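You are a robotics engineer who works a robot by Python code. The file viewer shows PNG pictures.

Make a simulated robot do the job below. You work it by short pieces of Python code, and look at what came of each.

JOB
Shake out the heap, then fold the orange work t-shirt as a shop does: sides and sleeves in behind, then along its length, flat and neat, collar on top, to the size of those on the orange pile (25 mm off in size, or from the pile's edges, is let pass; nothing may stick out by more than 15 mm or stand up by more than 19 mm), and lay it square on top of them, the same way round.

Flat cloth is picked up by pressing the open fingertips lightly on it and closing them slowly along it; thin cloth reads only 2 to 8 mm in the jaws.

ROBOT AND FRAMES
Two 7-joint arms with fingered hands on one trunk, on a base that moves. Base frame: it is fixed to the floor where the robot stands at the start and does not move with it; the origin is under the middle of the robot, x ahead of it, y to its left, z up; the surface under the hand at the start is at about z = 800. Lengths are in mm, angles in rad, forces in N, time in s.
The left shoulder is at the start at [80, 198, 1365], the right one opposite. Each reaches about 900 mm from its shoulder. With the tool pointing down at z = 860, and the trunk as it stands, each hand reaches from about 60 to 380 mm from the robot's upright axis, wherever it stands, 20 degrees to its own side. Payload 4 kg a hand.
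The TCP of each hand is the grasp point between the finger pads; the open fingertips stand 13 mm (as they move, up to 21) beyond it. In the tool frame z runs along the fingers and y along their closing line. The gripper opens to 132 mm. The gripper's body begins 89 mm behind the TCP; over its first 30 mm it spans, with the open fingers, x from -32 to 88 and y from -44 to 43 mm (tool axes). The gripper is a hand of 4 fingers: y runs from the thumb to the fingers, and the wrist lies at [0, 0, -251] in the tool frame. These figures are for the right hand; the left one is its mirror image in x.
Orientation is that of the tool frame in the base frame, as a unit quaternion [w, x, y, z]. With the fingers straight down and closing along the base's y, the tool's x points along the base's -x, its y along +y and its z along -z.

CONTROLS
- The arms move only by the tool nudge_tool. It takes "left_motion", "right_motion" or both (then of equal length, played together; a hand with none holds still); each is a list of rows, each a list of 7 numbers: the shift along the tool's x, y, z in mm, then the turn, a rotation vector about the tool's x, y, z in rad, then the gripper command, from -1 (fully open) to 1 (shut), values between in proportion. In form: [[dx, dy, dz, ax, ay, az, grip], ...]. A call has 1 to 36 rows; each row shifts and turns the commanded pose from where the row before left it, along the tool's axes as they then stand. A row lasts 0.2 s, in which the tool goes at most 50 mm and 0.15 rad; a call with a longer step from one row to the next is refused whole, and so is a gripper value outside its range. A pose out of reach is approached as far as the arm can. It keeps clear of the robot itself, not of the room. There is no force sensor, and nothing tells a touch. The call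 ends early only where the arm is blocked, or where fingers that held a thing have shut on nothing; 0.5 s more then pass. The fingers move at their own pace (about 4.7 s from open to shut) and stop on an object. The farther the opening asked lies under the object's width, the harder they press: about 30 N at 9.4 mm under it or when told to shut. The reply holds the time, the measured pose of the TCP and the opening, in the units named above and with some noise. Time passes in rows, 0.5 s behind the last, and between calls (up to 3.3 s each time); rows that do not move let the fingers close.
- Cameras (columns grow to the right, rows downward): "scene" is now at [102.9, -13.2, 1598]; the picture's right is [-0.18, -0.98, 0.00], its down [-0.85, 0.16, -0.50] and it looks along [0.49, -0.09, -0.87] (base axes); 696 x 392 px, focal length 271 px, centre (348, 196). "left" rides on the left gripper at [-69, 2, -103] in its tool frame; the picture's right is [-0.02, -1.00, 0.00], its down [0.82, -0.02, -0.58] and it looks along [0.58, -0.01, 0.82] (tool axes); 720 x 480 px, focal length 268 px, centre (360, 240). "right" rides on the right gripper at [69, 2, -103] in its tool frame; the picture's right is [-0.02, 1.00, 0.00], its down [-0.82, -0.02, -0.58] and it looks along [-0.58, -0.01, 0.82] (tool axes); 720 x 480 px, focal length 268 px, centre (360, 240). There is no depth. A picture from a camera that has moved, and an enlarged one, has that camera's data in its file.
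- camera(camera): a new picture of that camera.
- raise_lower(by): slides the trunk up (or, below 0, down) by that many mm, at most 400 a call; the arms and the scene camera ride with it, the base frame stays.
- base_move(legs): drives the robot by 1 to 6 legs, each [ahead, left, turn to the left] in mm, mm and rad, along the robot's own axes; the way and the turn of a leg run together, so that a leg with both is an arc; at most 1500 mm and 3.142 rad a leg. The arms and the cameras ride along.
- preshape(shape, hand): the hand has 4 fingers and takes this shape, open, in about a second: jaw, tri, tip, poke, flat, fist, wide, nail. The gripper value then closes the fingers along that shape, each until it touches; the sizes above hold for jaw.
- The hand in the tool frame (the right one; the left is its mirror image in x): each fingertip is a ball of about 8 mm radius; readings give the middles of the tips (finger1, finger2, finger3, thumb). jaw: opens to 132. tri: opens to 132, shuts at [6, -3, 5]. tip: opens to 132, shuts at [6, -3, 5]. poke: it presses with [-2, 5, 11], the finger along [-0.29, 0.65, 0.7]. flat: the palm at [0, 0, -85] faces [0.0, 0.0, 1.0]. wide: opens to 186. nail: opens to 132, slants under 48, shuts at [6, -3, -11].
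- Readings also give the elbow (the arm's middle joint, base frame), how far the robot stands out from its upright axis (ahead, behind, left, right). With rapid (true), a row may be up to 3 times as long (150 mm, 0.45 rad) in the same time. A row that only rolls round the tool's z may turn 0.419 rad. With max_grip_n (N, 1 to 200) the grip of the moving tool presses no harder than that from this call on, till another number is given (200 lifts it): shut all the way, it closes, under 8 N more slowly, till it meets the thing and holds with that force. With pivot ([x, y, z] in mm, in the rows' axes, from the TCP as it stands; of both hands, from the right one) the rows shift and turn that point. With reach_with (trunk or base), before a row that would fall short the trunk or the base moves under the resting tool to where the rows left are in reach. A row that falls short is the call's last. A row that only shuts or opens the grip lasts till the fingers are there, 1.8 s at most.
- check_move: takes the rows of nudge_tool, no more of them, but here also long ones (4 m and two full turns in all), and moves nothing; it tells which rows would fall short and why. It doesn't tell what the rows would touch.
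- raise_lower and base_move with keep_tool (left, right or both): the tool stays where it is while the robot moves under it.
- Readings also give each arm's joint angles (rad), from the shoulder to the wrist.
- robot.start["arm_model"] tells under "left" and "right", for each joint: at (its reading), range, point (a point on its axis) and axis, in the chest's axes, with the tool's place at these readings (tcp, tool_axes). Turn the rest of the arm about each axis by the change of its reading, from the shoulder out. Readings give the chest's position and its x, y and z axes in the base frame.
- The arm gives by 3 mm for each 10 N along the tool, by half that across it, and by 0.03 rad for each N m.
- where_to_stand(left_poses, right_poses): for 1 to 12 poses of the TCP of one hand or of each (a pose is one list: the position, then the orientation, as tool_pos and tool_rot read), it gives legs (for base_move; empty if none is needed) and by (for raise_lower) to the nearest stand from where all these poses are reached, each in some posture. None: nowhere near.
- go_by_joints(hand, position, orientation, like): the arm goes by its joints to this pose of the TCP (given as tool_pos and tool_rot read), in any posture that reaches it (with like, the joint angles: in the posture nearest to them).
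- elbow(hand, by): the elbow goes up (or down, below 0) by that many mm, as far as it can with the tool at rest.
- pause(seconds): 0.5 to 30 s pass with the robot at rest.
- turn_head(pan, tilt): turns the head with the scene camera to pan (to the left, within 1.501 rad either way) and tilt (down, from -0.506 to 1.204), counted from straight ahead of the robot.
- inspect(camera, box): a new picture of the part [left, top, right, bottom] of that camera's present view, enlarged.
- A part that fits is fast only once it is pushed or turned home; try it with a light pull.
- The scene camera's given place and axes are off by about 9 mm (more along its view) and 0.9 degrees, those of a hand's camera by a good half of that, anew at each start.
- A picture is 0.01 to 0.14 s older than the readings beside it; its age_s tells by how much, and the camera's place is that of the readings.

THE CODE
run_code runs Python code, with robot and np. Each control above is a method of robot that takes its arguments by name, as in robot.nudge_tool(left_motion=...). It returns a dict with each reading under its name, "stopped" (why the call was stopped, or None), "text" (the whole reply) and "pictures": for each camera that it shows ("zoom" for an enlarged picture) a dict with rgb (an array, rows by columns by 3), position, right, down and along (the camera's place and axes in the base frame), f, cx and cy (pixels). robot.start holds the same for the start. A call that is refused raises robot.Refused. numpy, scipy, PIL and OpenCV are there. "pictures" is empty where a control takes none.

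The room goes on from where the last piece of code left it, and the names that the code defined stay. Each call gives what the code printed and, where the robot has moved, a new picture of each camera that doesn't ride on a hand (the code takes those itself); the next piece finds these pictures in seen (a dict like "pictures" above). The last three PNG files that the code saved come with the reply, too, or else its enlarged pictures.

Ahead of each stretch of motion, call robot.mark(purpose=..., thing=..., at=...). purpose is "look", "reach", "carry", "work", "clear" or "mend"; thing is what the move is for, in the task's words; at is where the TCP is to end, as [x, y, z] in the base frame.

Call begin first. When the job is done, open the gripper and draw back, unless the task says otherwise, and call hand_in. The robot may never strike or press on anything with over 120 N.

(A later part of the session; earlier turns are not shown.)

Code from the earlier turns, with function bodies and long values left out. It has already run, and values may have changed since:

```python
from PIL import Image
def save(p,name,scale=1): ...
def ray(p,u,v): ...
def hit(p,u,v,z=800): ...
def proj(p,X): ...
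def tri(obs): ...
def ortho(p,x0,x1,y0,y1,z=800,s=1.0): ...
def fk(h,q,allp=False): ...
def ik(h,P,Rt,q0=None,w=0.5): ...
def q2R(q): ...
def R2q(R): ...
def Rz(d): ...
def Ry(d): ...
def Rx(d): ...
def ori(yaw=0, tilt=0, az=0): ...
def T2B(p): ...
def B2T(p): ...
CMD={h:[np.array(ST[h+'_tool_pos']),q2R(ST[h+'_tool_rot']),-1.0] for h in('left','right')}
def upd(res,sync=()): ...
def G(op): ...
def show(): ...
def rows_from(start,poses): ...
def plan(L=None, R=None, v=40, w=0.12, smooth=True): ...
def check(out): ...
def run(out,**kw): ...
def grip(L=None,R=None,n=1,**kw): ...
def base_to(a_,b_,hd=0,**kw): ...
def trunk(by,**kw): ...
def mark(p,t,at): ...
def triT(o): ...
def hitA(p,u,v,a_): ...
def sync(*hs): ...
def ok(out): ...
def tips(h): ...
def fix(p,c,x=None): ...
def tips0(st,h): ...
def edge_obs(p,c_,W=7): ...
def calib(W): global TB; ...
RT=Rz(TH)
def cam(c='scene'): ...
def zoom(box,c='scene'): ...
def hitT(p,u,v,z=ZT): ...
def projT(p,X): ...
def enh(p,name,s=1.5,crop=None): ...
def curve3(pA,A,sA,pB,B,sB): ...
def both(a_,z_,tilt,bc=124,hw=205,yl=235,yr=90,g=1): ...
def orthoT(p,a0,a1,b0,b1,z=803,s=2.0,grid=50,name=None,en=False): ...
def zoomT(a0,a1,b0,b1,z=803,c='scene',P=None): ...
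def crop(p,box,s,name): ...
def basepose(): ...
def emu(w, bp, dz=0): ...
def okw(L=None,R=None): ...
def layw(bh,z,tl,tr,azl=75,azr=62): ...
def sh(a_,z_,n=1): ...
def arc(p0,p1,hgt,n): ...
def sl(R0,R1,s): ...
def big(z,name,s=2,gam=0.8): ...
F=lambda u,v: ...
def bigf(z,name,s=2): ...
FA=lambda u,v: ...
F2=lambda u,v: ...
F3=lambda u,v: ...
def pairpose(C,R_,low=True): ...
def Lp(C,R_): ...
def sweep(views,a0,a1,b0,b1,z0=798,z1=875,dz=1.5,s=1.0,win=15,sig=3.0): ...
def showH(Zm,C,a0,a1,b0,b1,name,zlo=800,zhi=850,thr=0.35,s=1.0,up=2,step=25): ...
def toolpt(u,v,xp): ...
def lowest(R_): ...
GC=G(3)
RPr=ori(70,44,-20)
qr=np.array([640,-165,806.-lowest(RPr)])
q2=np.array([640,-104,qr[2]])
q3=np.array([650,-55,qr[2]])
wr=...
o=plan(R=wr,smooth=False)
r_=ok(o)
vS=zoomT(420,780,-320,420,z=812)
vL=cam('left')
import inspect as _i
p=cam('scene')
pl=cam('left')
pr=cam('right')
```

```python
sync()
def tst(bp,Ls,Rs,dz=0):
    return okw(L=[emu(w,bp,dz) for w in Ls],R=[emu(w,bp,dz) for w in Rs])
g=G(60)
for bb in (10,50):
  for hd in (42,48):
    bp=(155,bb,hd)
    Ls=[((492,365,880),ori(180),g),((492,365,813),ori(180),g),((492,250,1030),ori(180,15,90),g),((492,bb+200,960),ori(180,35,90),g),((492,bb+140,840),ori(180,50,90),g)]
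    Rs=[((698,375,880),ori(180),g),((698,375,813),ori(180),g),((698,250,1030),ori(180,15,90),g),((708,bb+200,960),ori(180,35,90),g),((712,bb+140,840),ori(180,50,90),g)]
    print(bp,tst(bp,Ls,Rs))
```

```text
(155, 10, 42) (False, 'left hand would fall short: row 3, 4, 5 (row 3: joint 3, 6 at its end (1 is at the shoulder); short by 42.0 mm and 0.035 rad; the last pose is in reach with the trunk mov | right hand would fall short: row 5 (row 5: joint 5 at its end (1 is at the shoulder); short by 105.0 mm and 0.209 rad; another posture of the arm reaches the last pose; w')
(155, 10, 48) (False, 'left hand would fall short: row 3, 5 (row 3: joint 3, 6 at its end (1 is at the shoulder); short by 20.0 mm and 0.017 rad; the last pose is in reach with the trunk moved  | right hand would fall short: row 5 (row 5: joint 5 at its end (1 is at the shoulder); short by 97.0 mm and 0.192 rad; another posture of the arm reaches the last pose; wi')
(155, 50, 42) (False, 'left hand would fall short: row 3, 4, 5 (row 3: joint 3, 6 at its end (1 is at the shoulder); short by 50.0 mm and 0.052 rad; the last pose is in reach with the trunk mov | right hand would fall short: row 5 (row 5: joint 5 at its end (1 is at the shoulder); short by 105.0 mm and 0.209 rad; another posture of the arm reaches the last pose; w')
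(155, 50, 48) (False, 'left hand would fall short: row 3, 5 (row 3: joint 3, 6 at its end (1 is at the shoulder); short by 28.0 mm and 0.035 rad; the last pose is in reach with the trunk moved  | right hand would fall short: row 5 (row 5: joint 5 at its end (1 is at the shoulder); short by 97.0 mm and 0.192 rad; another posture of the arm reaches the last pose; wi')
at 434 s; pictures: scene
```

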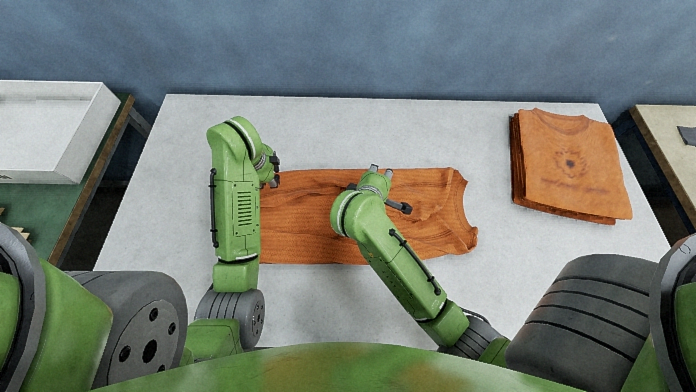

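```python
import re
def rows_short(txt):
    out={}
    for x in txt.split(' | '):
        m=re.match(r'(\w+) hand would fall short: rows? ([\d, ]+)',x)
        if m: out[m.group(1)[0]]=m.group(2).strip()
        elif x: out['?']=x[:60]
    return out
def one(bp,ws,h,dz=0):
    r=okw(**{h:[emu(w,bp,dz) for w in ws]}); return r[0]
for hd in (40,48,56):
  for dz in (0,80):
    print('hd',hd,'dz',dz)
    for tl in (25,35,45,55):
        s=''
        for rb in (120,160,200,250,300,350,400):
            bp=(155,0,hd)
            l=one(bp,[((492,365,880),ori(180),g),((492,rb,840),ori(180,tl,90),g)],'L',dz)
            r=one(bp,[((698,365,900),ori(180,10,45),g),((712,rb,840),ori(180,tl,90),g)],'R',dz)
            s+=' %d:%s%s'%(rb,'L' if l else '-','R' if r else '-')
        print('  tilt',tl,s)
```

```text
hd 40 dz 0
  tilt 25  120:-R 160:-R 200:-R 250:-R 300:-R 350:-R 400:LR
  tilt 35  120:-- 160:-- 200:-- 250:-- 300:-- 350:-- 400:L-
  tilt 45  120:-- 160:-- 200:-- 250:-- 300:-- 350:-- 400:--
  tilt 55  120:-- 160:-- 200:-- 250:-- 300:-- 350:-- 400:--
hd 40 dz 80
  tilt 25  120:-- 160:-- 200:-- 250:-- 300:-- 350:-- 400:L-
  tilt 35  120:-- 160:-- 200:-- 250:-- 300:-- 350:-- 400:--
  tilt 45  120:-- 160:-- 200:-- 250:-- 300:-- 350:-- 400:--
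  tilt 55  120:-- 160:-- 200:-- 250:-- 300:-- 350:-- 400:--
hd 48 dz 0
  tilt 25  120:-R 160:-R 200:-R 250:-R 300:-R 350:-R 400:-R
  tilt 35  120:-- 160:-- 200:-- 250:-- 300:-- 350:-- 400:--
  tilt 45  120:-- 160:-- 200:-- 250:-- 300:-- 350:-- 400:--
  tilt 55  120:-- 160:-- 200:-- 250:-- 300:-- 350:-- 400:--
hd 48 dz 80
  tilt 25  120:-R 160:-- 200:-- 250:-- 300:-- 350:-- 400:--
  tilt 35  120:-- 160:-- 200:-- 250:-- 300:-- 350:-- 400:--
  tilt 45  120:-- 160:-- 200:-- 250:-- 300:-- 350:-- 400:--
  tilt 55  120:-- 160:-- 200:-- 250:-- 300:-- 350:-- 400:--
hd 56 dz 0
  tilt 25  120:-R 160:-R 200:-R 250:-R 300:-R 350:-R 400:-R
  tilt 35  120:-R 160:-- 200:-- 250:-- 300:-- 350:-- 400:--
  tilt 45  120:-- 160:-- 200:-- 250:-- 300:-- 350:-- 400:--
  tilt 55  120:-- 160:-- 200:-- 250:-- 300:-- 350:-- 400:--
hd 56 dz 80
  tilt 25  120:-R 160:-R 200:-R 250:-- 300:-- 350:-- 400:--
  tilt 35  120:-- 160:-- 200:-- 250:-- 300:-- 350:-- 400:--
  tilt 45  120:-- 160:-- 200:-- 250:-- 300:-- 350:-- 400:--
  tilt 55  120:-- 160:-- 200:-- 250:-- 300:-- 350:-- 400:--
at 434 s; pictures: scene
```

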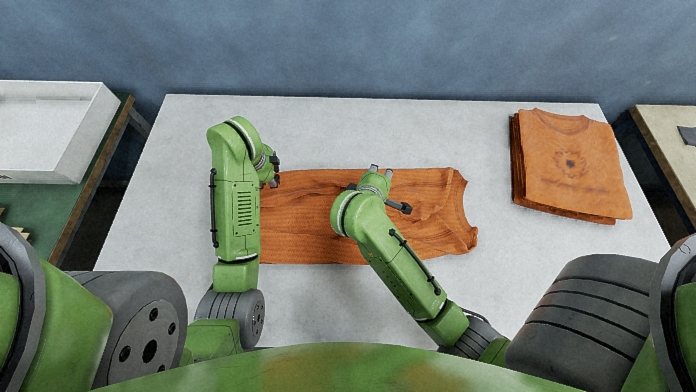

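```python
def chk(bp,Ls,Rs,dz=0,full=False):
    kw={}
    for h,ws in(('left',Ls),('right',Rs)):
        if ws:
            E=[emu((w[0],w[1],0),bp,dz) for w in ws]
            kw[h+'_motion']=rows_from(CMD[h],[(T2B(w[0]),RT@w[1],CMD[h][2]) for w in E])
    t=robot.check_move(**kw)['text']
    if full: return t
    o=''
    for x in t.split('\n'):
        m=re.match(r'(\w+) hand would fall short: rows? ([\d, ]+)\(row \d+: (.*?); short by ([\d.]+) mm and ([\d.]+)',x)
        if m: o+='%s[%s|%s|%d,%.2f] '%(m.group(1)[0].upper(),m.group(2).strip(),m.group(3).replace(' (1 is at the shoulder)','').replace(' at its end','')[:28],float(m.group(4)),float(m.group(5)))
        elif 'short' in x: o+=x[:200]
    return o or 'ok'
bp=(155,0,48)
print(chk(bp,[((492,365,880),ori(180)),((492,250,840),ori(180,35,90))],[((698,365,900),ori(180,10,45)),((712,250,840),ori(180,35,90))],full=True))
for hd in (30,40,48,56):
  for dz in (-60,0,80):
    print('hd',hd,'dz',dz)
    for tl in (25,45):
        for rb in (150,250,350):
            bp=(155,0,hd)
            print('   ',tl,rb,chk(bp,[((492,365,880),ori(180)),((492,rb,840),ori(180,tl,90))],[((698,365,900),ori(180,10,45)),((712,rb,840),ori(180,tl,90))],dz))
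```

```text
right hand would fall short: row 2 (row 2: joint 5 at its end (1 is at the shoulder); short by 23.0 mm and 0.087 rad; another posture of the arm reaches the last pose; with reach_with the robot looks for a place from which the rows are in reach)
left fingertips at the last pose, as now bent (base frame): [[577.0, -229.0, 831.0], [590.0, -262.0, 830.0], [605.0, -256.0, 841.0], [592.0, -223.0, 842.0]]
right fingertips at the last pose, as now bent (base frame): [[675.0, -465.0, 831.0], [661.0, -432.0, 831.0], [676.0, -426.0, 842.0], [690.0, -460.0, 842.0]]
hd 30 dz -60
    25 150 ok
    25 250 ok
    25 350 ok
    45 150 L[2|the arm would meet the other|6,0.02] R[2|joint 5|59,0.17] 
    45 250 R[2|joint 5|41,0.21] 
    45 350 R[2|joint 5|22,0.23] 
hd 30 dz 0
    25 150 ok
    25 250 ok
    25 350 R[2|joint 5|5,0.04] 
    45 150 L[2|the arm would meet the other|44,0.17] R[2|joint 5|85,0.26] 
    45 250 L[2|the arm would meet the other|19,0.12] R[2|joint 5|58,0.30] 
    45 350 R[2|joint 5|30,0.31] 
hd 30 dz 80
    25 150 L[2|the arm would meet the other|5,0.02] R[2|joint 5|23,0.04] 
    25 250 R[2|joint 5|27,0.07] 
    25 350 R[2|joint 5|22,0.12] 
    45 150 L[2|the arm would meet the other|85,0.30] R[2|joint 5|123,0.37] 
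    45 250 L[2|the arm would meet the other|38,0.26] R[2|joint 5|75,0.38] 
    45 350 R[2|joint 5|39,0.40] 
hd 40 dz -60
    25 150 ok
    25 250 ok
    25 350 ok
    45 150 L[2|the arm would meet the other|5,0.02] R[2|joint 5|56,0.16] 
    45 250 R[2|joint 5|39,0.19] 
    45 350 R[2|joint 5|20,0.21] 
hd 40 dz 0
    25 150 ok
    25 250 ok
    25 350 ok
    45 150 L[2|the arm would meet the other|39,0.16] R[2|joint 5|82,0.24] 
    45 250 L[2|the arm would meet the other|15,0.10] R[2|joint 5|52,0.26] 
    45 350 R[2|joint 5|26,0.28] 
hd 40 dz 80
    25 150 R[2|joint 5|11,0.02] 
    25 250 R[2|joint 5|18,0.05] 
    25 350 R[2|joint 5|16,0.09] 
    45 150 L[2|the arm would meet the other|80,0.30] R[2|joint 5|118,0.35] 
    45 250 L[2|the arm would meet the other|37,0.24] R[2|joint 5|72,0.37] 
    45 350 R[2|joint 5|36,0.37] 
hd 48 dz -60
    25 150 ok
    25 250 ok
    25 350 ok
    45 150 L[2|the arm would meet the other|32,0.12] R[2|joint 5|45,0.12] 
    45 250 R[2|joint 5|38,0.19] 
    45 350 R[2|joint 5|19,0.19] 
hd 48 dz 0
    25 150 ok
    25 250 ok
    25 350 ok
    45 150 L[2|the arm would meet the other|39,0.16] R[2|joint 5|81,0.24] 
    45 250 L[2|the arm would meet the other|15,0.10] R[2|joint 5|50,0.26] 
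    45 350 R[2|joint 5|25,0.26] 
hd 48 dz 80
    25 150 ok
    25 250 R[2|joint 5|12,0.04] 
    25 350 R[2|joint 5|13,0.07] 
    45 150 L[2|the arm would meet the other|82,0.30] R[2|joint 5|118,0.35] 
    45 250 L[2|the arm would meet the other|37,0.24] R[2|joint 5|71,0.37] 
    45 350 R[2|joint 5|35,0.37] 
hd 56 dz -60
    25 150 ok
    25 250 ok
    25 350 ok
    45 150 L[2|the arm would meet the other|46,0.17] R[2|joint 5|36,0.10] 
    45 250 R[2|joint 5|30,0.14] 
    45 350 R[2|joint 5|19,0.19] 
hd 56 dz 0
    25 150 ok
    25 250 ok
    25 350 ok
    45 150 L[2|the arm would meet the other|43,0.16] R[2|joint 5|73,0.21] 
    45 250 L[2|the arm would meet the other|14,0.09] R[2|joint 5|50,0.26] 
    45 350 R[2|joint 5|25,0.26] 
hd 56 dz 80
    25 150 L[2|the arm would meet the other|34,0.07] 
    25 250 R[2|joint 5|8,0.02] 
    25 350 R[2|joint 5|9,0.05] 
    45 150 L[2|the arm would meet the other|85,0.30] R[2|joint 5|116,0.35] 
    45 250 L[2|the arm would meet the other|38,0.26] R[2|joint 5|69,0.35] 
    45 350 L[2|the arm would meet the other|6,0.12] R[2|joint 5|33,0.35]
at 434 s; pictures: scene
```

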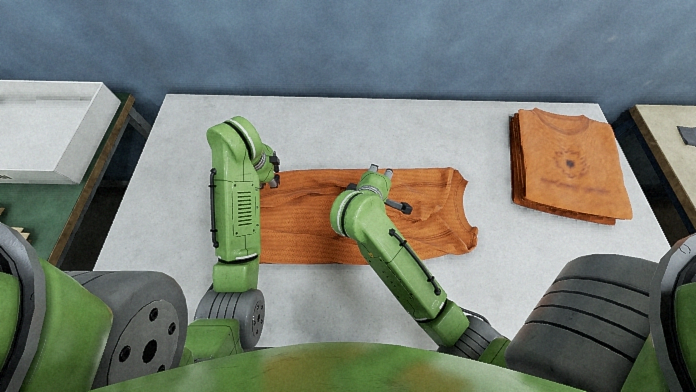

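```python
for ba in (100,125,150):
  for hd in (35,45,55):
    for r0 in (320,380):
        bp=(ba,0,hd)
        Ls=[((492,r0,880),ori(180)),((492,r0,813),ori(180)),((500,r0-60,930),ori(180,10,90)),((505,r0-115,1030),ori(180,15,90)),((515,r0-170,930),ori(180,25,90)),((520,r0-215,830),ori(180,27,90))]
        Rs=[((698,r0+10,880),ori(180)),((698,r0+10,813),ori(180)),((706,r0-50,930),ori(180,10,90)),((711,r0-105,1030),ori(180,15,90)),((721,r0-160,930),ori(180,25,90)),((726,r0-205,830),ori(180,27,90))]
        print(bp,r0,chk(bp,Ls,Rs))
```

```text
(100, 0, 35) 320 L[6|the arm would meet the other|41,0.02] 
(100, 0, 35) 380 R[1, 2, 3|the arm is stretched|15,0.07] 
(100, 0, 45) 320 L[6|the arm would meet the other|76,0.02] 
(100, 0, 45) 380 R[2|the arm is stretched|20,0.00] 
(100, 0, 55) 320 L[6|the arm would meet the other|105,0.04] 
(100, 0, 55) 380 L[6|the arm would meet the other|43,0.02] 
(125, 0, 35) 320 L[4, 6|joint 3, 6|34,0.02] 
(125, 0, 35) 380 L[4|joint 3, 6|20,0.02] R[1, 2|the arm is stretched|6,0.04] 
(125, 0, 45) 320 L[6|the arm would meet the other|67,0.04] 
(125, 0, 45) 380 ok
(125, 0, 55) 320 L[6|the arm would meet the other|90,0.02] 
(125, 0, 55) 380 L[6|the arm would meet the other|29,0.02] 
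(150, 0, 35) 320 L[4, 5, 6|joint 3, 6|58,0.05] 
(150, 0, 35) 380 L[4, 5|joint 3, 6|45,0.04] R[2|the arm is stretched|41,0.00] 
(150, 0, 45) 320 L[4, 6|joint 3, 6|19,0.02] 
(150, 0, 45) 380 L[4|joint 3, 6|5,0.00] 
(150, 0, 55) 320 L[6|the arm would meet the other|78,0.02] 
(150, 0, 55) 380 L[6|the arm would meet the other|29,0.02]
at 434 s; pictures: scene
```

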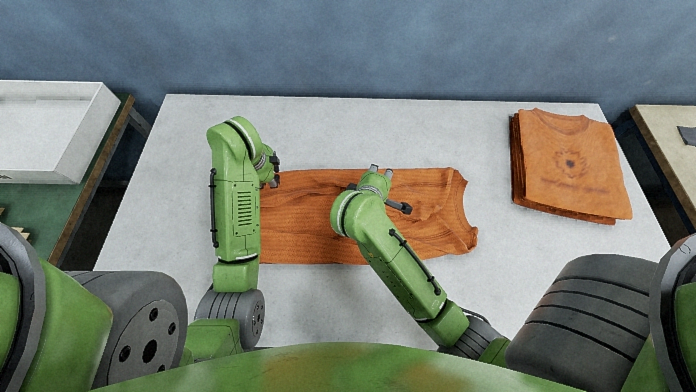

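```python
sync()
bp=(128,10,45); g=G(62)
wl=emu(((490,355,895),ori(180),g),bp); wr=emu(((695,360,900),ori(180,8,45),g),bp)
o=plan(L=[((wl[0]*0.4+np.array([692,261,905])*0.6),sl(RT.T@CMD['left'][1],wl[1],0.4),g),wl],R=[((wr[0]*0.6+np.array([655,-30,915])*0.4),sl(RT.T@CMD['right'][1],wr[1],0.55),g),wr],v=40,w=0.13)
print(wl[0],wr[0],len(o['left']),ok(o))
if ok(o)[0]:
    mark('reach','hem of the orange t-shirt',(490,355,895))
    run(o); show()
    z=zoomT(420,800,120,460,805); orthoT(z,420,800,120,460,805,3.0,50,'o.png',True)
```

```text
[724.55  37.08 895.  ] [ 873.28 -104.08  900.  ] 11 (True, '')
t 437.3 stopped None base T [224.51  48.21] hdg 0.1 chest z 1281.0
left T [725.73  36.42 893.9 ] cmd [724.55  37.08 895.  ] z [-0.01 -0.   -1.  ] y [-0.71 -0.7   0.01] open 61.2 q [-0.464, 0.075, 0.956, 0.951, 2.056, 2.628, 0.154] elb [ 460.66  167.07 1058.  ]
right T [ 873.84 -104.68  900.  ] cmd [ 873.28 -104.08  900.  ] z [ 0.14  0.   -0.99] y [-0.7  -0.71 -0.1 ] open 61.2 q [-0.082, 0.426, 0.628, 0.88, 2.325, 2.243, -1.506] elb [ 537.52 -130.26 1077.  ]
at 437 s; pictures: scene, o.png
```

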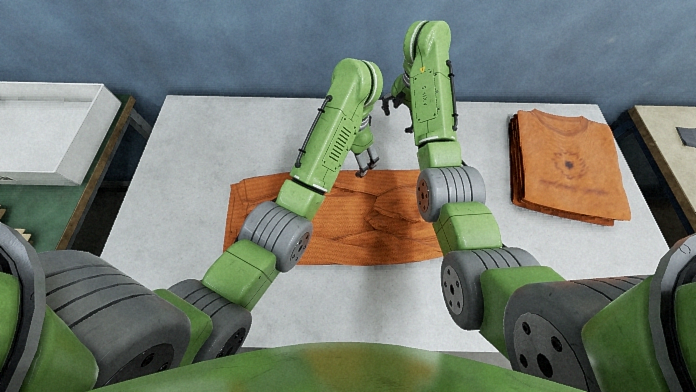

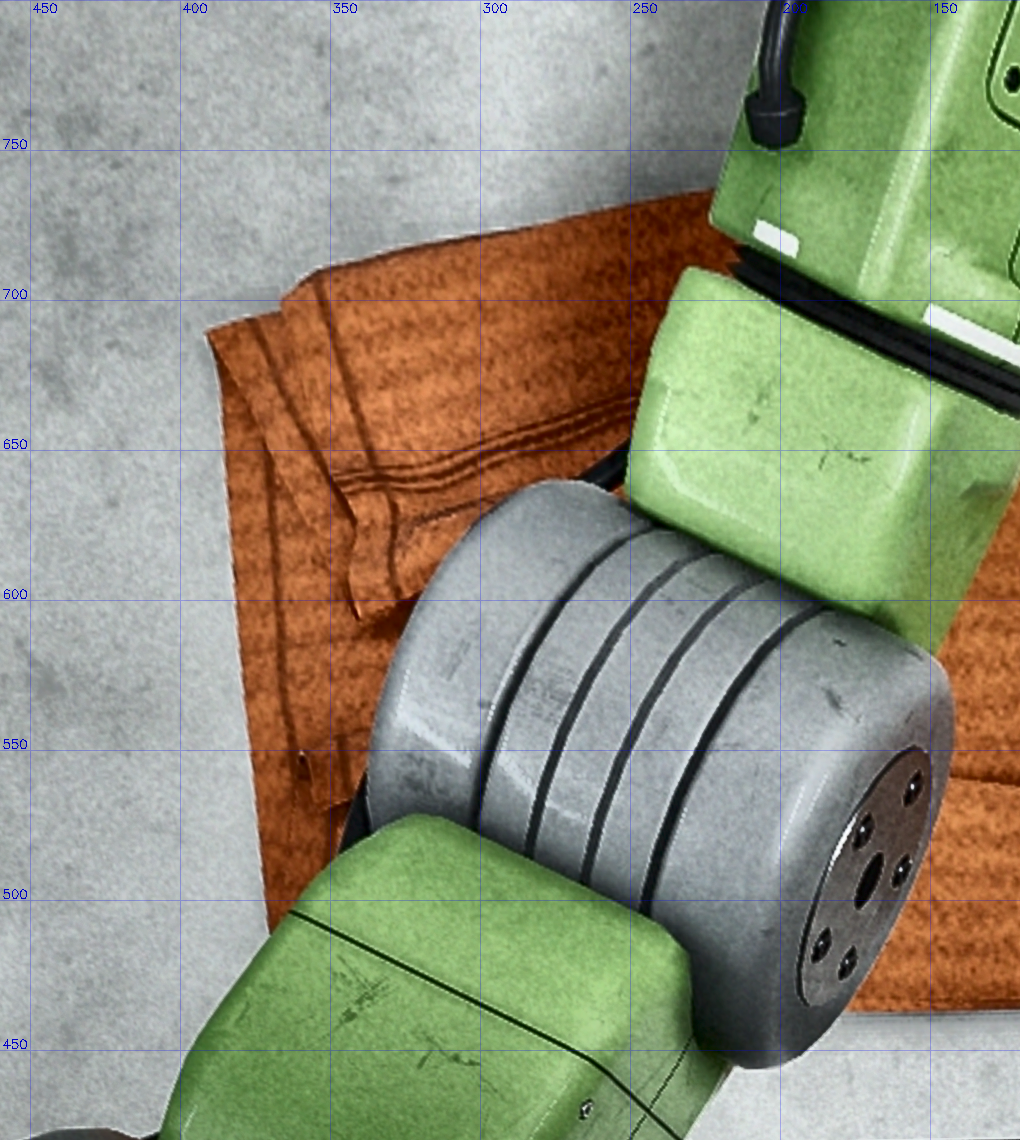

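```python
mark('reach','hem of the orange t-shirt',(485,340,895))
base_to(123,-5,45); show()
pl=cam('left'); pr=cam('right')
a=orthoT(pl,420,780,220,450,806,2.5,50,None,True); b=orthoT(pr,420,780,220,450,806,2.5,50,None,True)
Image.fromarray(np.hstack([a,b])).save('o.png')
enh(pl,'l.png',1.5); enh(pr,'r.png',1.5)
```

```text
t 439.9 stopped None base T [123.92  -6.4 ] hdg 44.6 chest z 1281.0
left T [488.08 337.38 893.6 ] cmd [488.08 337.38 893.6 ] z [-0.01 -0.   -1.  ] y [-0.01 -1.    0.  ] open 61.2 q [-0.464, 0.075, 0.955, 0.953, 2.058, 2.627, 0.155] elb [ 206.73  244.3  1058.  ]
right T [692.48 339.63 899.7 ] cmd [692.48 339.63 899.7 ] z [ 0.1   0.1  -0.99] y [-0.  -1.  -0.1] open 61.2 q [-0.082, 0.426, 0.628, 0.88, 2.325, 2.243, -1.506] elb [ 469.86   86.57 1076.  ]
at 440 s; pictures: scene, o.png, l.png, r.png
```

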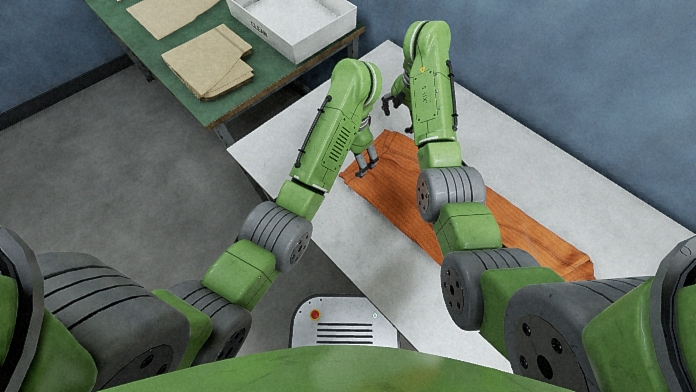

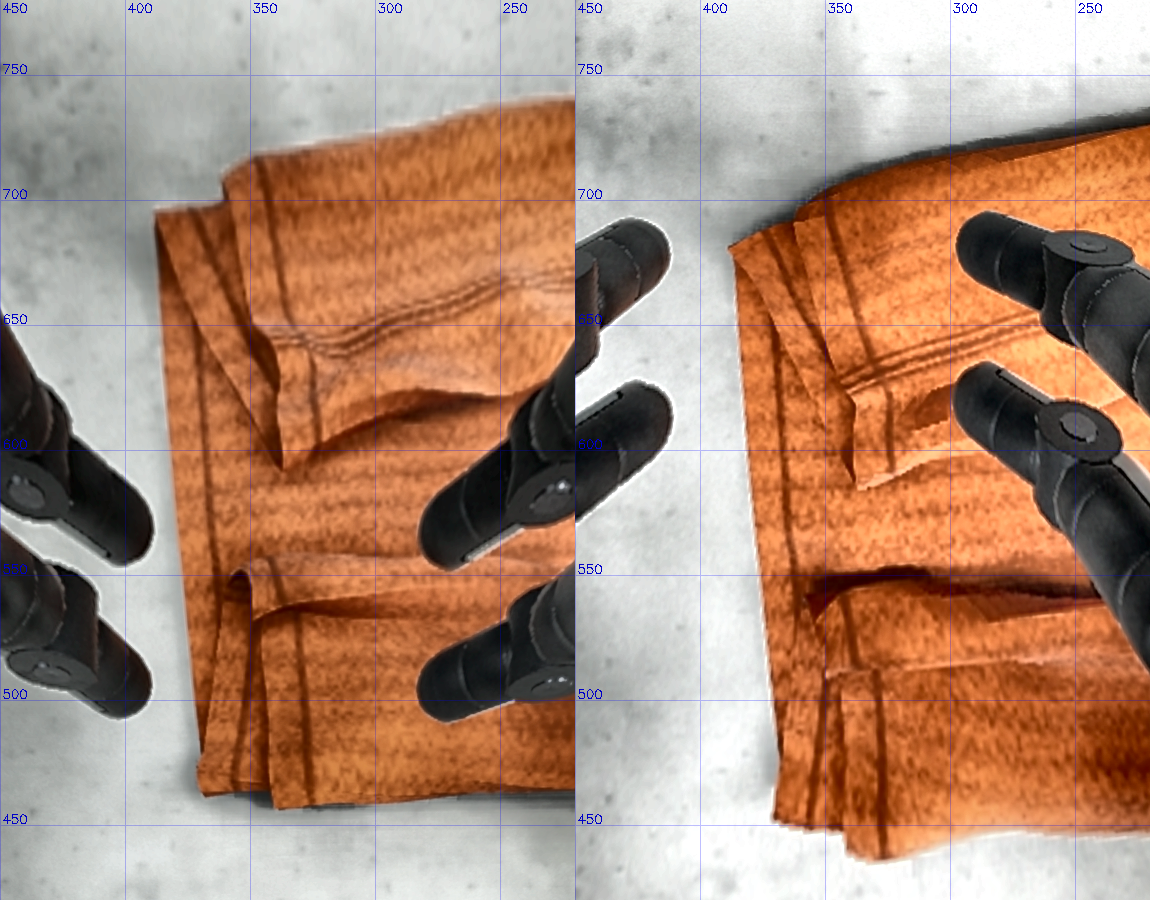

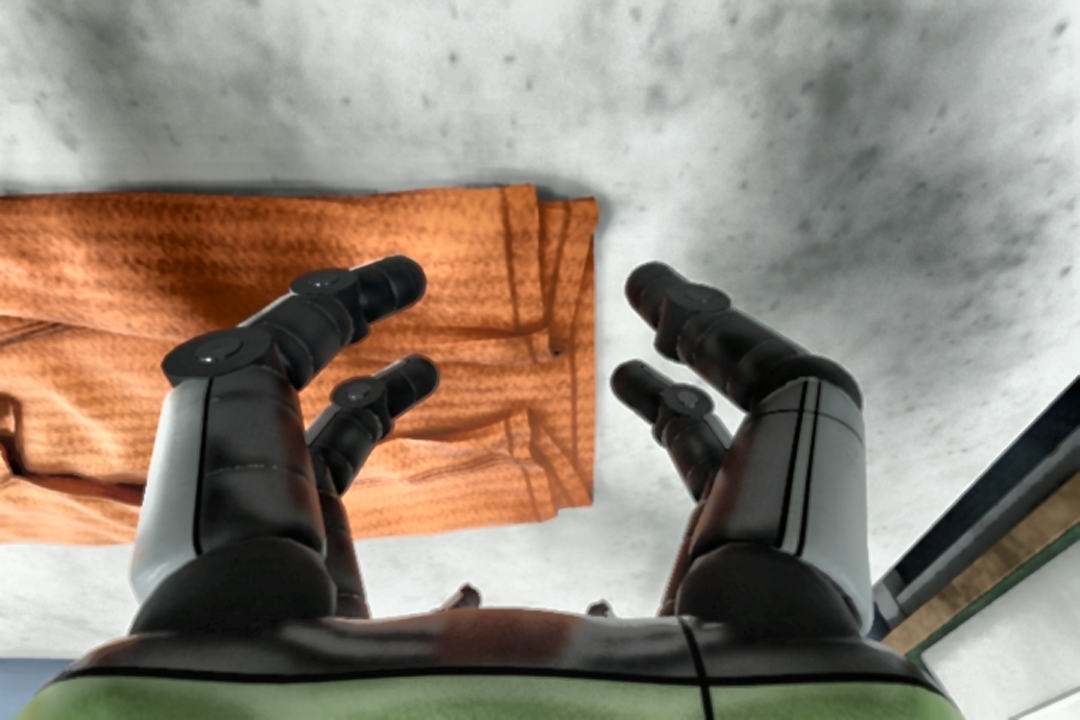

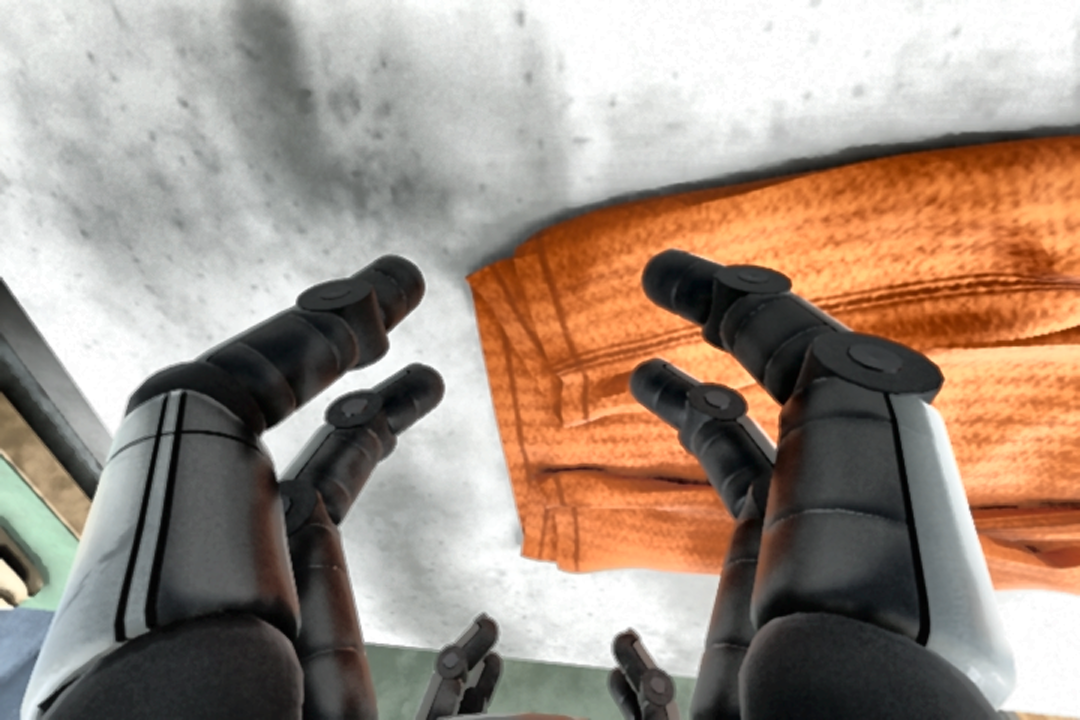

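```python
sync()
bp=tuple(basepose())
for da in (0,4,8):
  for tl in (0,3):
    La=485-da/2; Ra=675+da/2
    Ls=[((La,338,850),ori(184,tl,-90)),((La,338,814),ori(184,tl,-90)),((La+6,290,930),ori(184,10,90)),((La+14,235,1020),ori(184,15,90)),((La+30,200,930),ori(184,25,90)),((La+40,170,832),ori(184,27,90))]
    Rs=[((Ra,355,850),ori(184,tl,-90)),((Ra,355,814),ori(184,tl,-90)),((Ra+6,307,930),ori(184,10,90)),((Ra+14,252,1020),ori(184,15,90)),((Ra+30,212,930),ori(184,25,90)),((Ra+40,180,832),ori(184,27,90))]
    print(da,tl,chk(bp,Ls,Rs))
```

```text
0 0 ok
0 3 ok
4 0 ok
4 3 ok
8 0 ok
8 3 ok
at 440 s; pictures: scene
```

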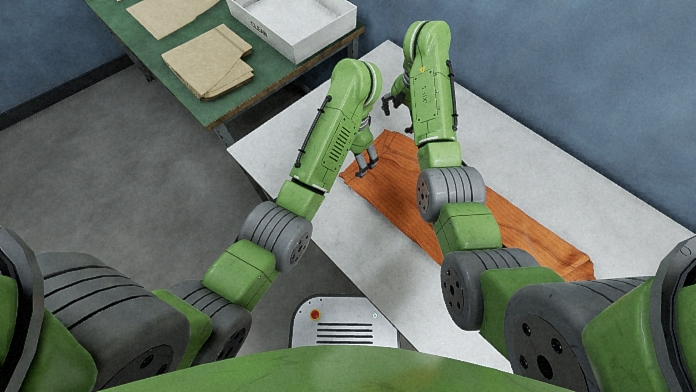

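```python
sync(); g=G(56)
Rg=ori(184,2.5,-90)
o=plan(L=[((485,338,835),Rg,g,3),((485,338,813.5),Rg,g,3)],R=[((674,355,835),Rg,g,3),((674,355,813.5),Rg,g,3)])
print(ok(o))
mark('reach','hem of the orange t-shirt',(485,338,813.5))
run(o); show()
pl0=cam('left'); pr0=cam('right')
grip(L=1,R=1,n=2); show()
pl=cam('left'); pr=cam('right')
im=np.vstack([np.hstack([pl0['rgb'],pr0['rgb']]),np.hstack([pl['rgb'],pr['rgb']])]).astype('uint8'); Image.fromarray(im).save('h.png')
```

```text
(True, '')
t 441.6 stopped None base T [123.83  -6.43] hdg 44.6 chest z 1281.1
left T [484.57 337.42 815.7 ] cmd [485.  338.  813.5] z [ 0.01 -0.05 -1.  ] y [ 0.07 -1.    0.05] open 55.6 q [-0.438, 0.133, 0.644, 1.068, 2.309, 2.354, 0.433] elb [ 195.64  245.7  1020.  ]
right T [672.75 355.38 816.1 ] cmd [674.  355.  813.5] z [ 0.   -0.05 -1.  ] y [ 0.07 -1.    0.05] open 56.3 q [-0.133, 0.707, 0.295, 0.606, 2.443, 2.009, -1.395] elb [ 482.56  122.83 1094.  ]
t 445.0 stopped None base T [123.92  -6.4 ] hdg 44.6 chest z 1281.0
left T [485.18 337.21 816.9 ] cmd [485.  338.  813.5] z [ 0.01 -0.05 -1.  ] y [ 0.07 -1.    0.05] open 0.0 q [-0.438, 0.134, 0.644, 1.068, 2.307, 2.358, 0.431] elb [ 196.58  246.03 1021.  ]
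right T [674.11 355.12 817.  ] cmd [674.  355.  813.5] z [ 0.01 -0.05 -1.  ] y [ 0.07 -1.    0.05] open 0.0 q [-0.131, 0.712, 0.293, 0.602, 2.443, 2.007, -1.395] elb [ 483.5   123.16 1094.  ]
at 445 s; pictures: scene, h.png
```

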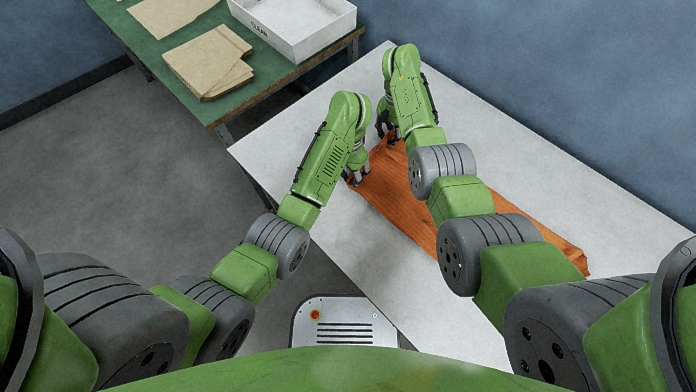

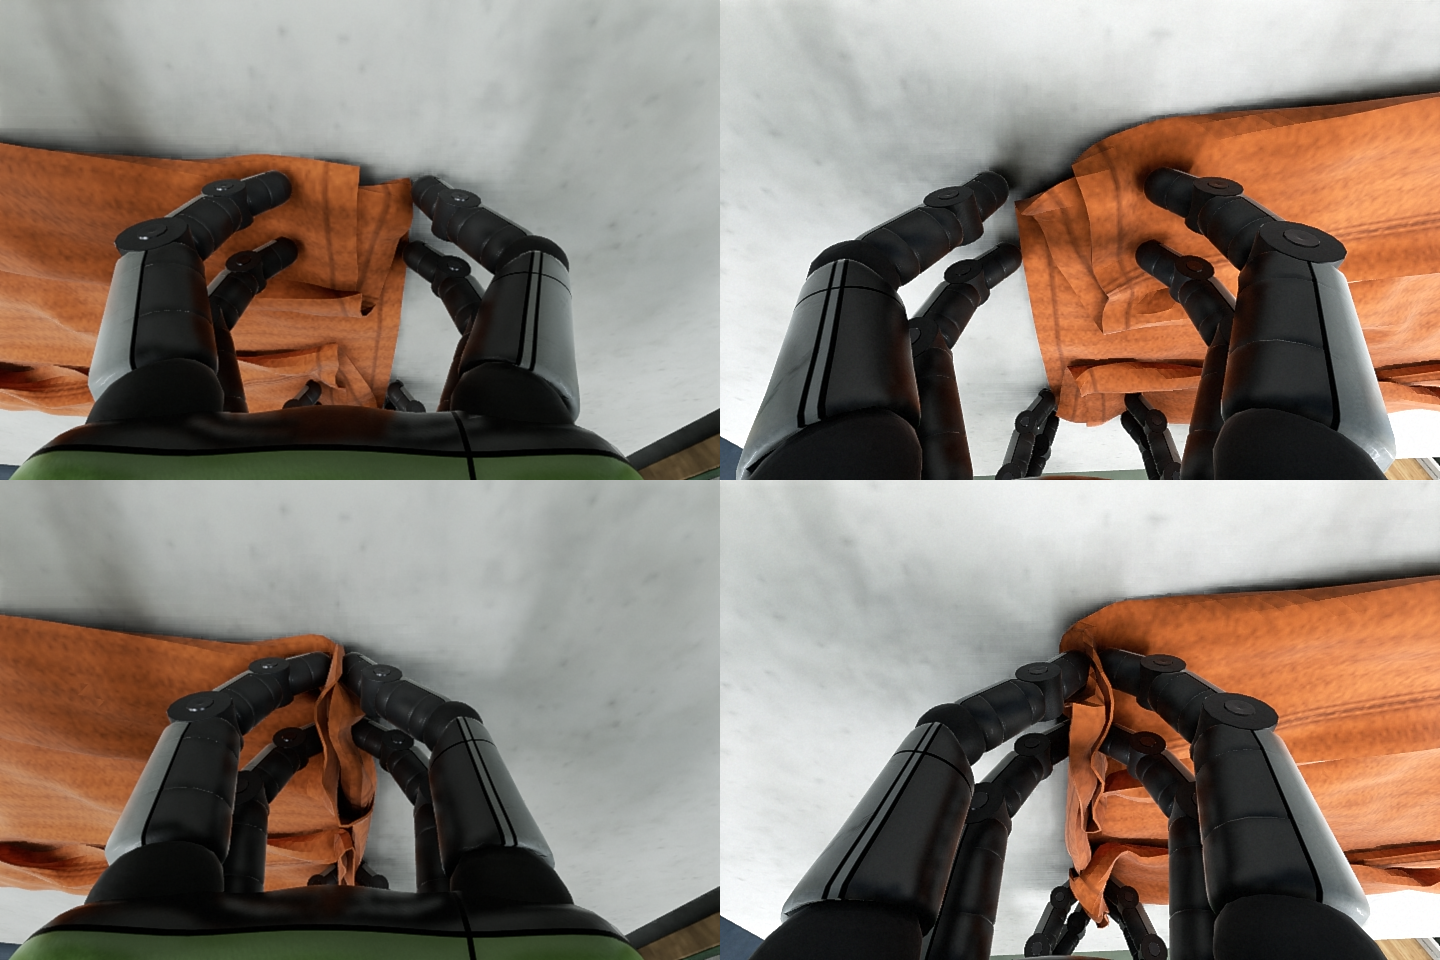

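```python
zl=zoom([260,130,460,330],'left'); zr=zoom([280,110,480,310],'right')
bigf(zl,'l.png',1.5); bigf(zr,'r.png',1.5)
p=cam('scene'); z=zoomT(440,780,-320,60,812); orthoT(z,440,780,-320,60,812,2.5,50,'o.png',True)
```

```text
at 445 s; pictures: l.png, r.png, o.png
```

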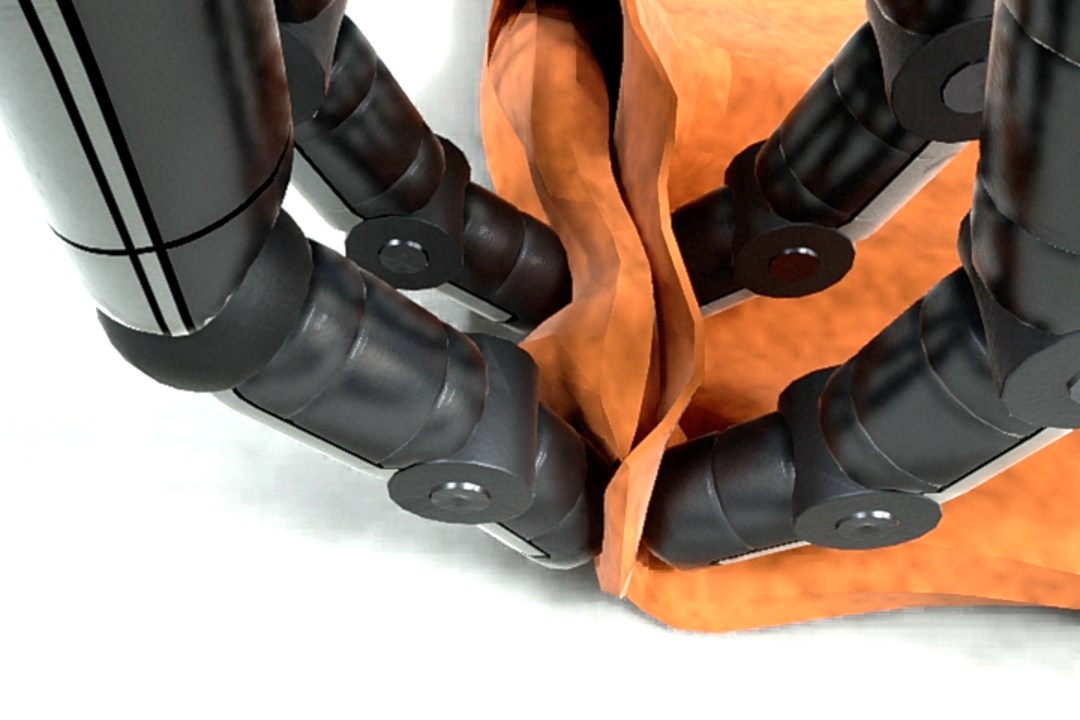

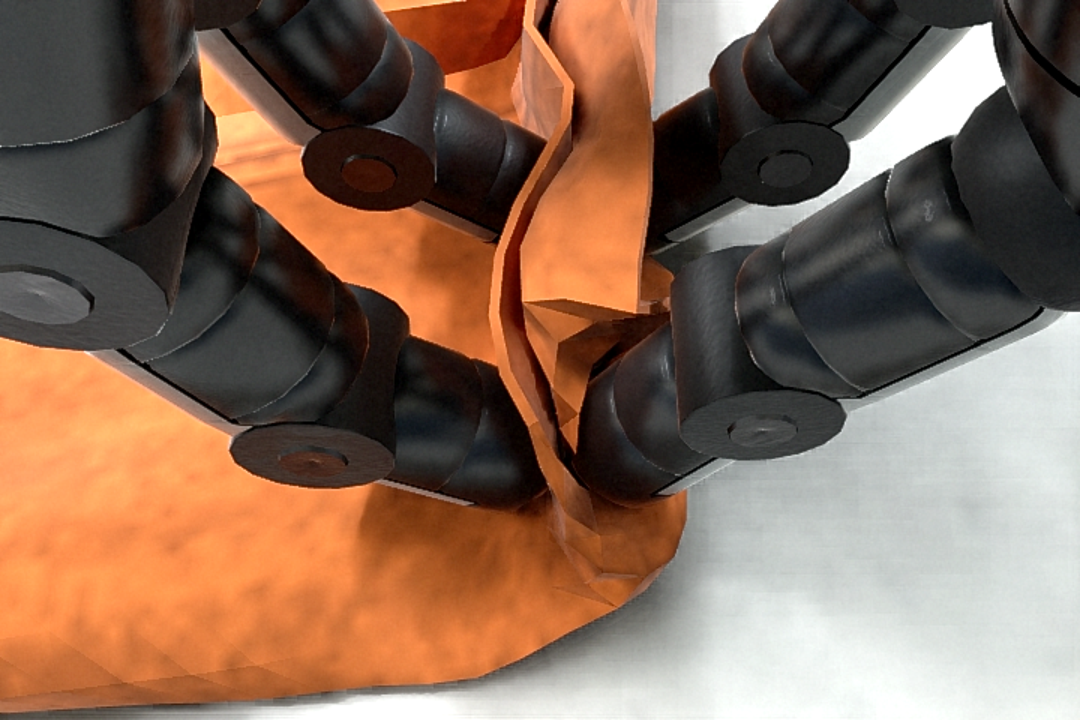

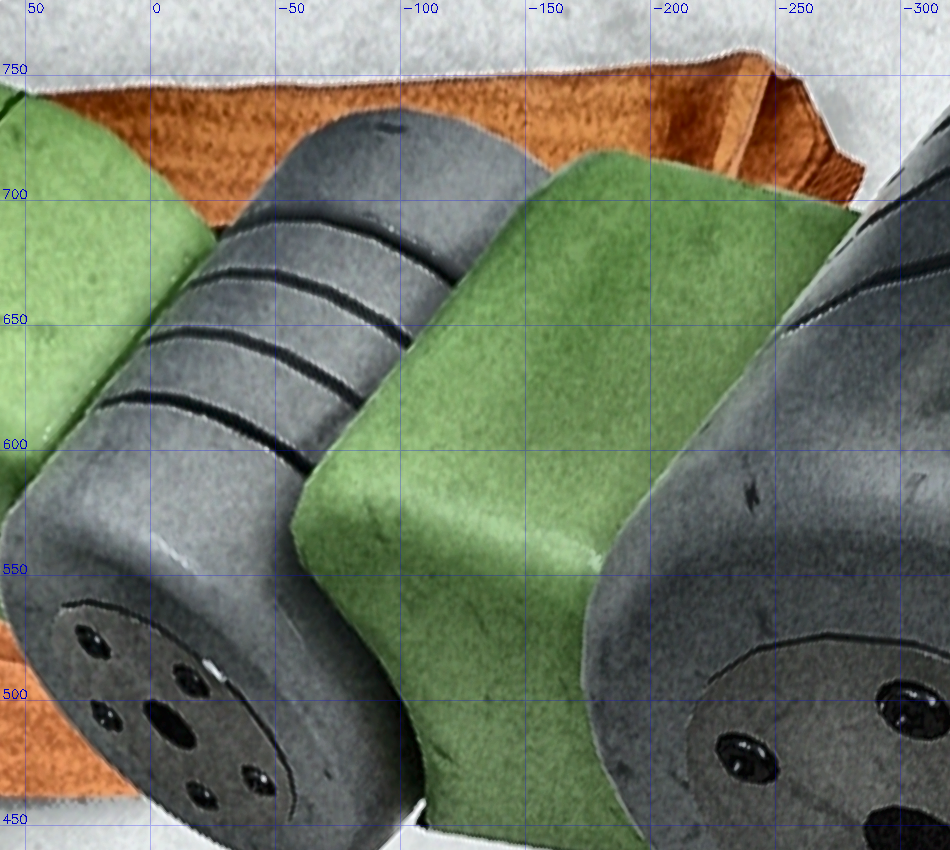

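```python
def R_(t): return ori(184,t,90)
Ls=[((486,328,840),R_(0),1,2),((488,305,885),R_(4),1),((491,268,945),R_(10),1),((494,222,997),R_(15),1)]
Rs=[((675,346,840),R_(0),1,2),((677,323,885),R_(4),1),((680,285,945),R_(10),1),((683,238,997),R_(15),1)]
o=plan(L=Ls,R=Rs,v=30)
print(ok(o),len(o['left']))
bp2=(150,-421,44.6)
print(chk(bp2,[((520,-108,997),R_(15)),((523,-160,925),R_(22)),((526,-199,850),R_(27)),((529,-245,852),R_(27))],[((709,-92,997),R_(15)),((712,-147,925),R_(22)),((715,-188,850),R_(27)),((718,-234,852),R_(27))]))
if ok(o)[0]:
    mark('work','fold the orange t-shirt along its length',(526,-199,850))
    run(o); show()
    pl=cam('left'); pr=cam('right')
    Image.fromarray(np.hstack([pl['rgb'],pr['rgb']]).astype('uint8')).save('h.png')
```

```text
(True, '') 10
ok
t 448.3 stopped None base T [123.83  -6.43] hdg 44.6 chest z 1281.0
left T [493.27 220.6  997.1 ] cmd [494. 222. 997.] z [ 0.    0.26 -0.97] y [ 0.07 -0.96 -0.26] open 0.0 q [-0.86, -0.042, 1.525, 0.559, 1.611, 2.794, 0.354] elb [ 202.74  177.19 1135.  ]
right T [682.02 236.33 998.2 ] cmd [683. 238. 997.] z [-0.    0.26 -0.97] y [ 0.07 -0.96 -0.26] open 0.0 q [0.155, 0.028, 1.232, 0.927, 2.22, 2.71, -2.058] elb [ 459.98   12.09 1096.  ]
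at 449 s; pictures: scene, h.png
```

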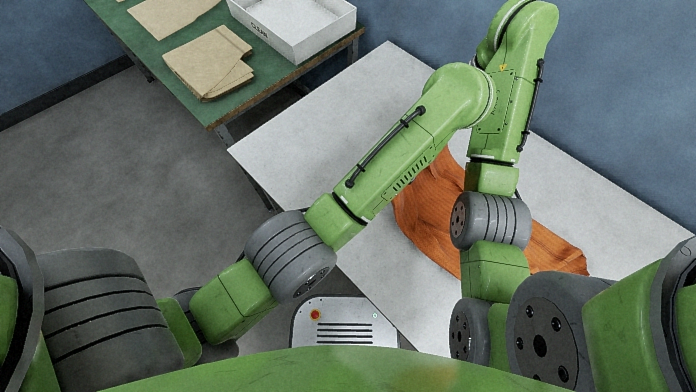

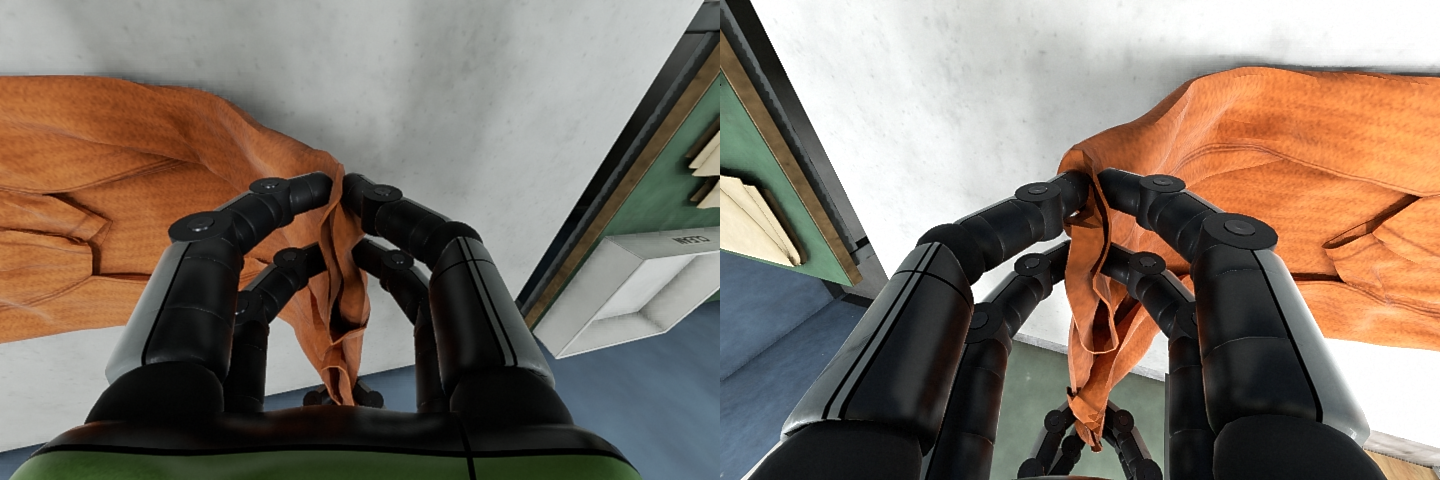

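```python
mark('work','fold the orange t-shirt along its length',(520,-108,997))
base_to(150,-336,44.6); show()
pl=cam('left'); pr=cam('right')
Image.fromarray(np.hstack([pl['rgb'],pr['rgb']]).astype('uint8')).save('h.png')
p=cam('scene'); orthoT(p,400,820,-350,200,812,2.0,50,'o.png',True)
```

```text
t 450.8 stopped None base T [ 153.08 -329.38] hdg 44.5 chest z 1283.3
left T [ 525.88 -106.15  998.2 ] cmd [ 525.88 -106.15  998.2 ] z [ 0.    0.26 -0.96] y [ 0.07 -0.96 -0.26] open 0.0 q [-0.853, -0.056, 1.55, 0.534, 1.669, 2.737, 0.407] elb [ 233.52 -145.86 1139.  ]
right T [713.78 -91.04 999.1 ] cmd [713.78 -91.04 999.1 ] z [-0.    0.26 -0.96] y [ 0.07 -0.96 -0.26] open 0.0 q [0.15, 0.017, 1.248, 0.908, 2.244, 2.676, -2.026] elb [ 491.38 -312.75 1099.  ]
at 452 s; pictures: scene, h.png, o.png
```

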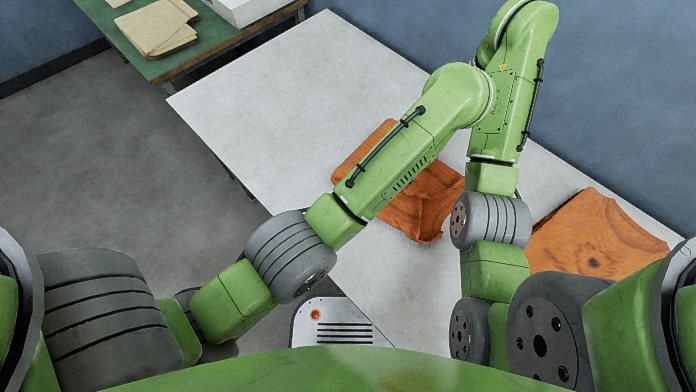

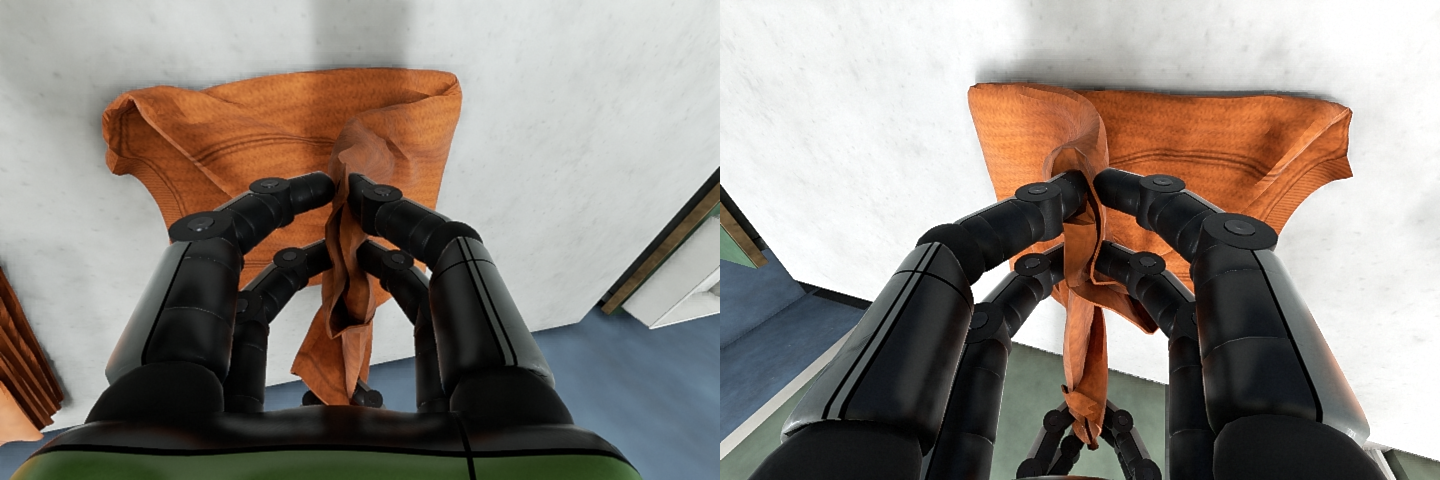

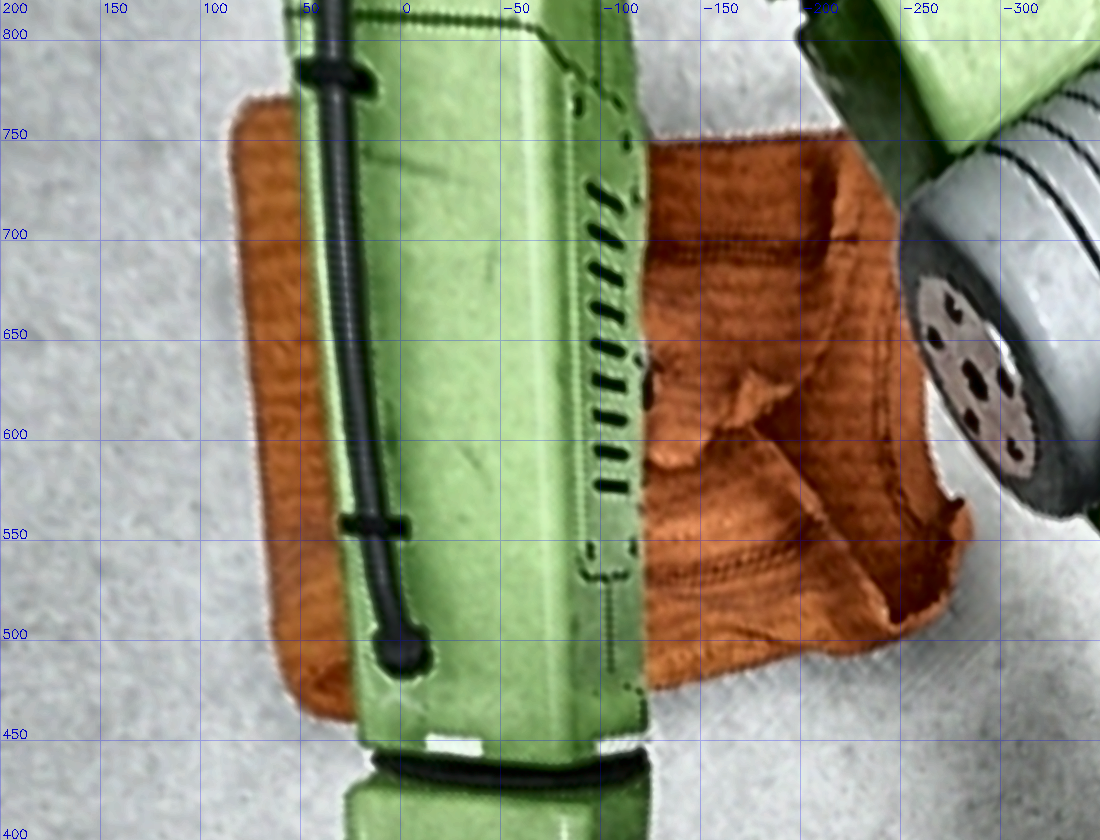

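```python
zl=zoom([240,200,480,420],'left'); zr=zoom([270,200,510,450],'right')
bigf(zl,'l.png',1.6); bigf(zr,'r.png',1.6)
print(triT([(pl,292,370),(pr,436,331)]))
a=orthoT(pl,420,800,-320,120,812,1.8,50,None,True); b=orthoT(pr,420,800,-320,120,812,1.8,50,None,True)
Image.fromarray(np.hstack([a,b])).save('o.png')
```

```text
(array([ 651.14, -131.77,  992.59]), array([1.2, 1.2]))
at 452 s; pictures: l.png, r.png, o.png
```

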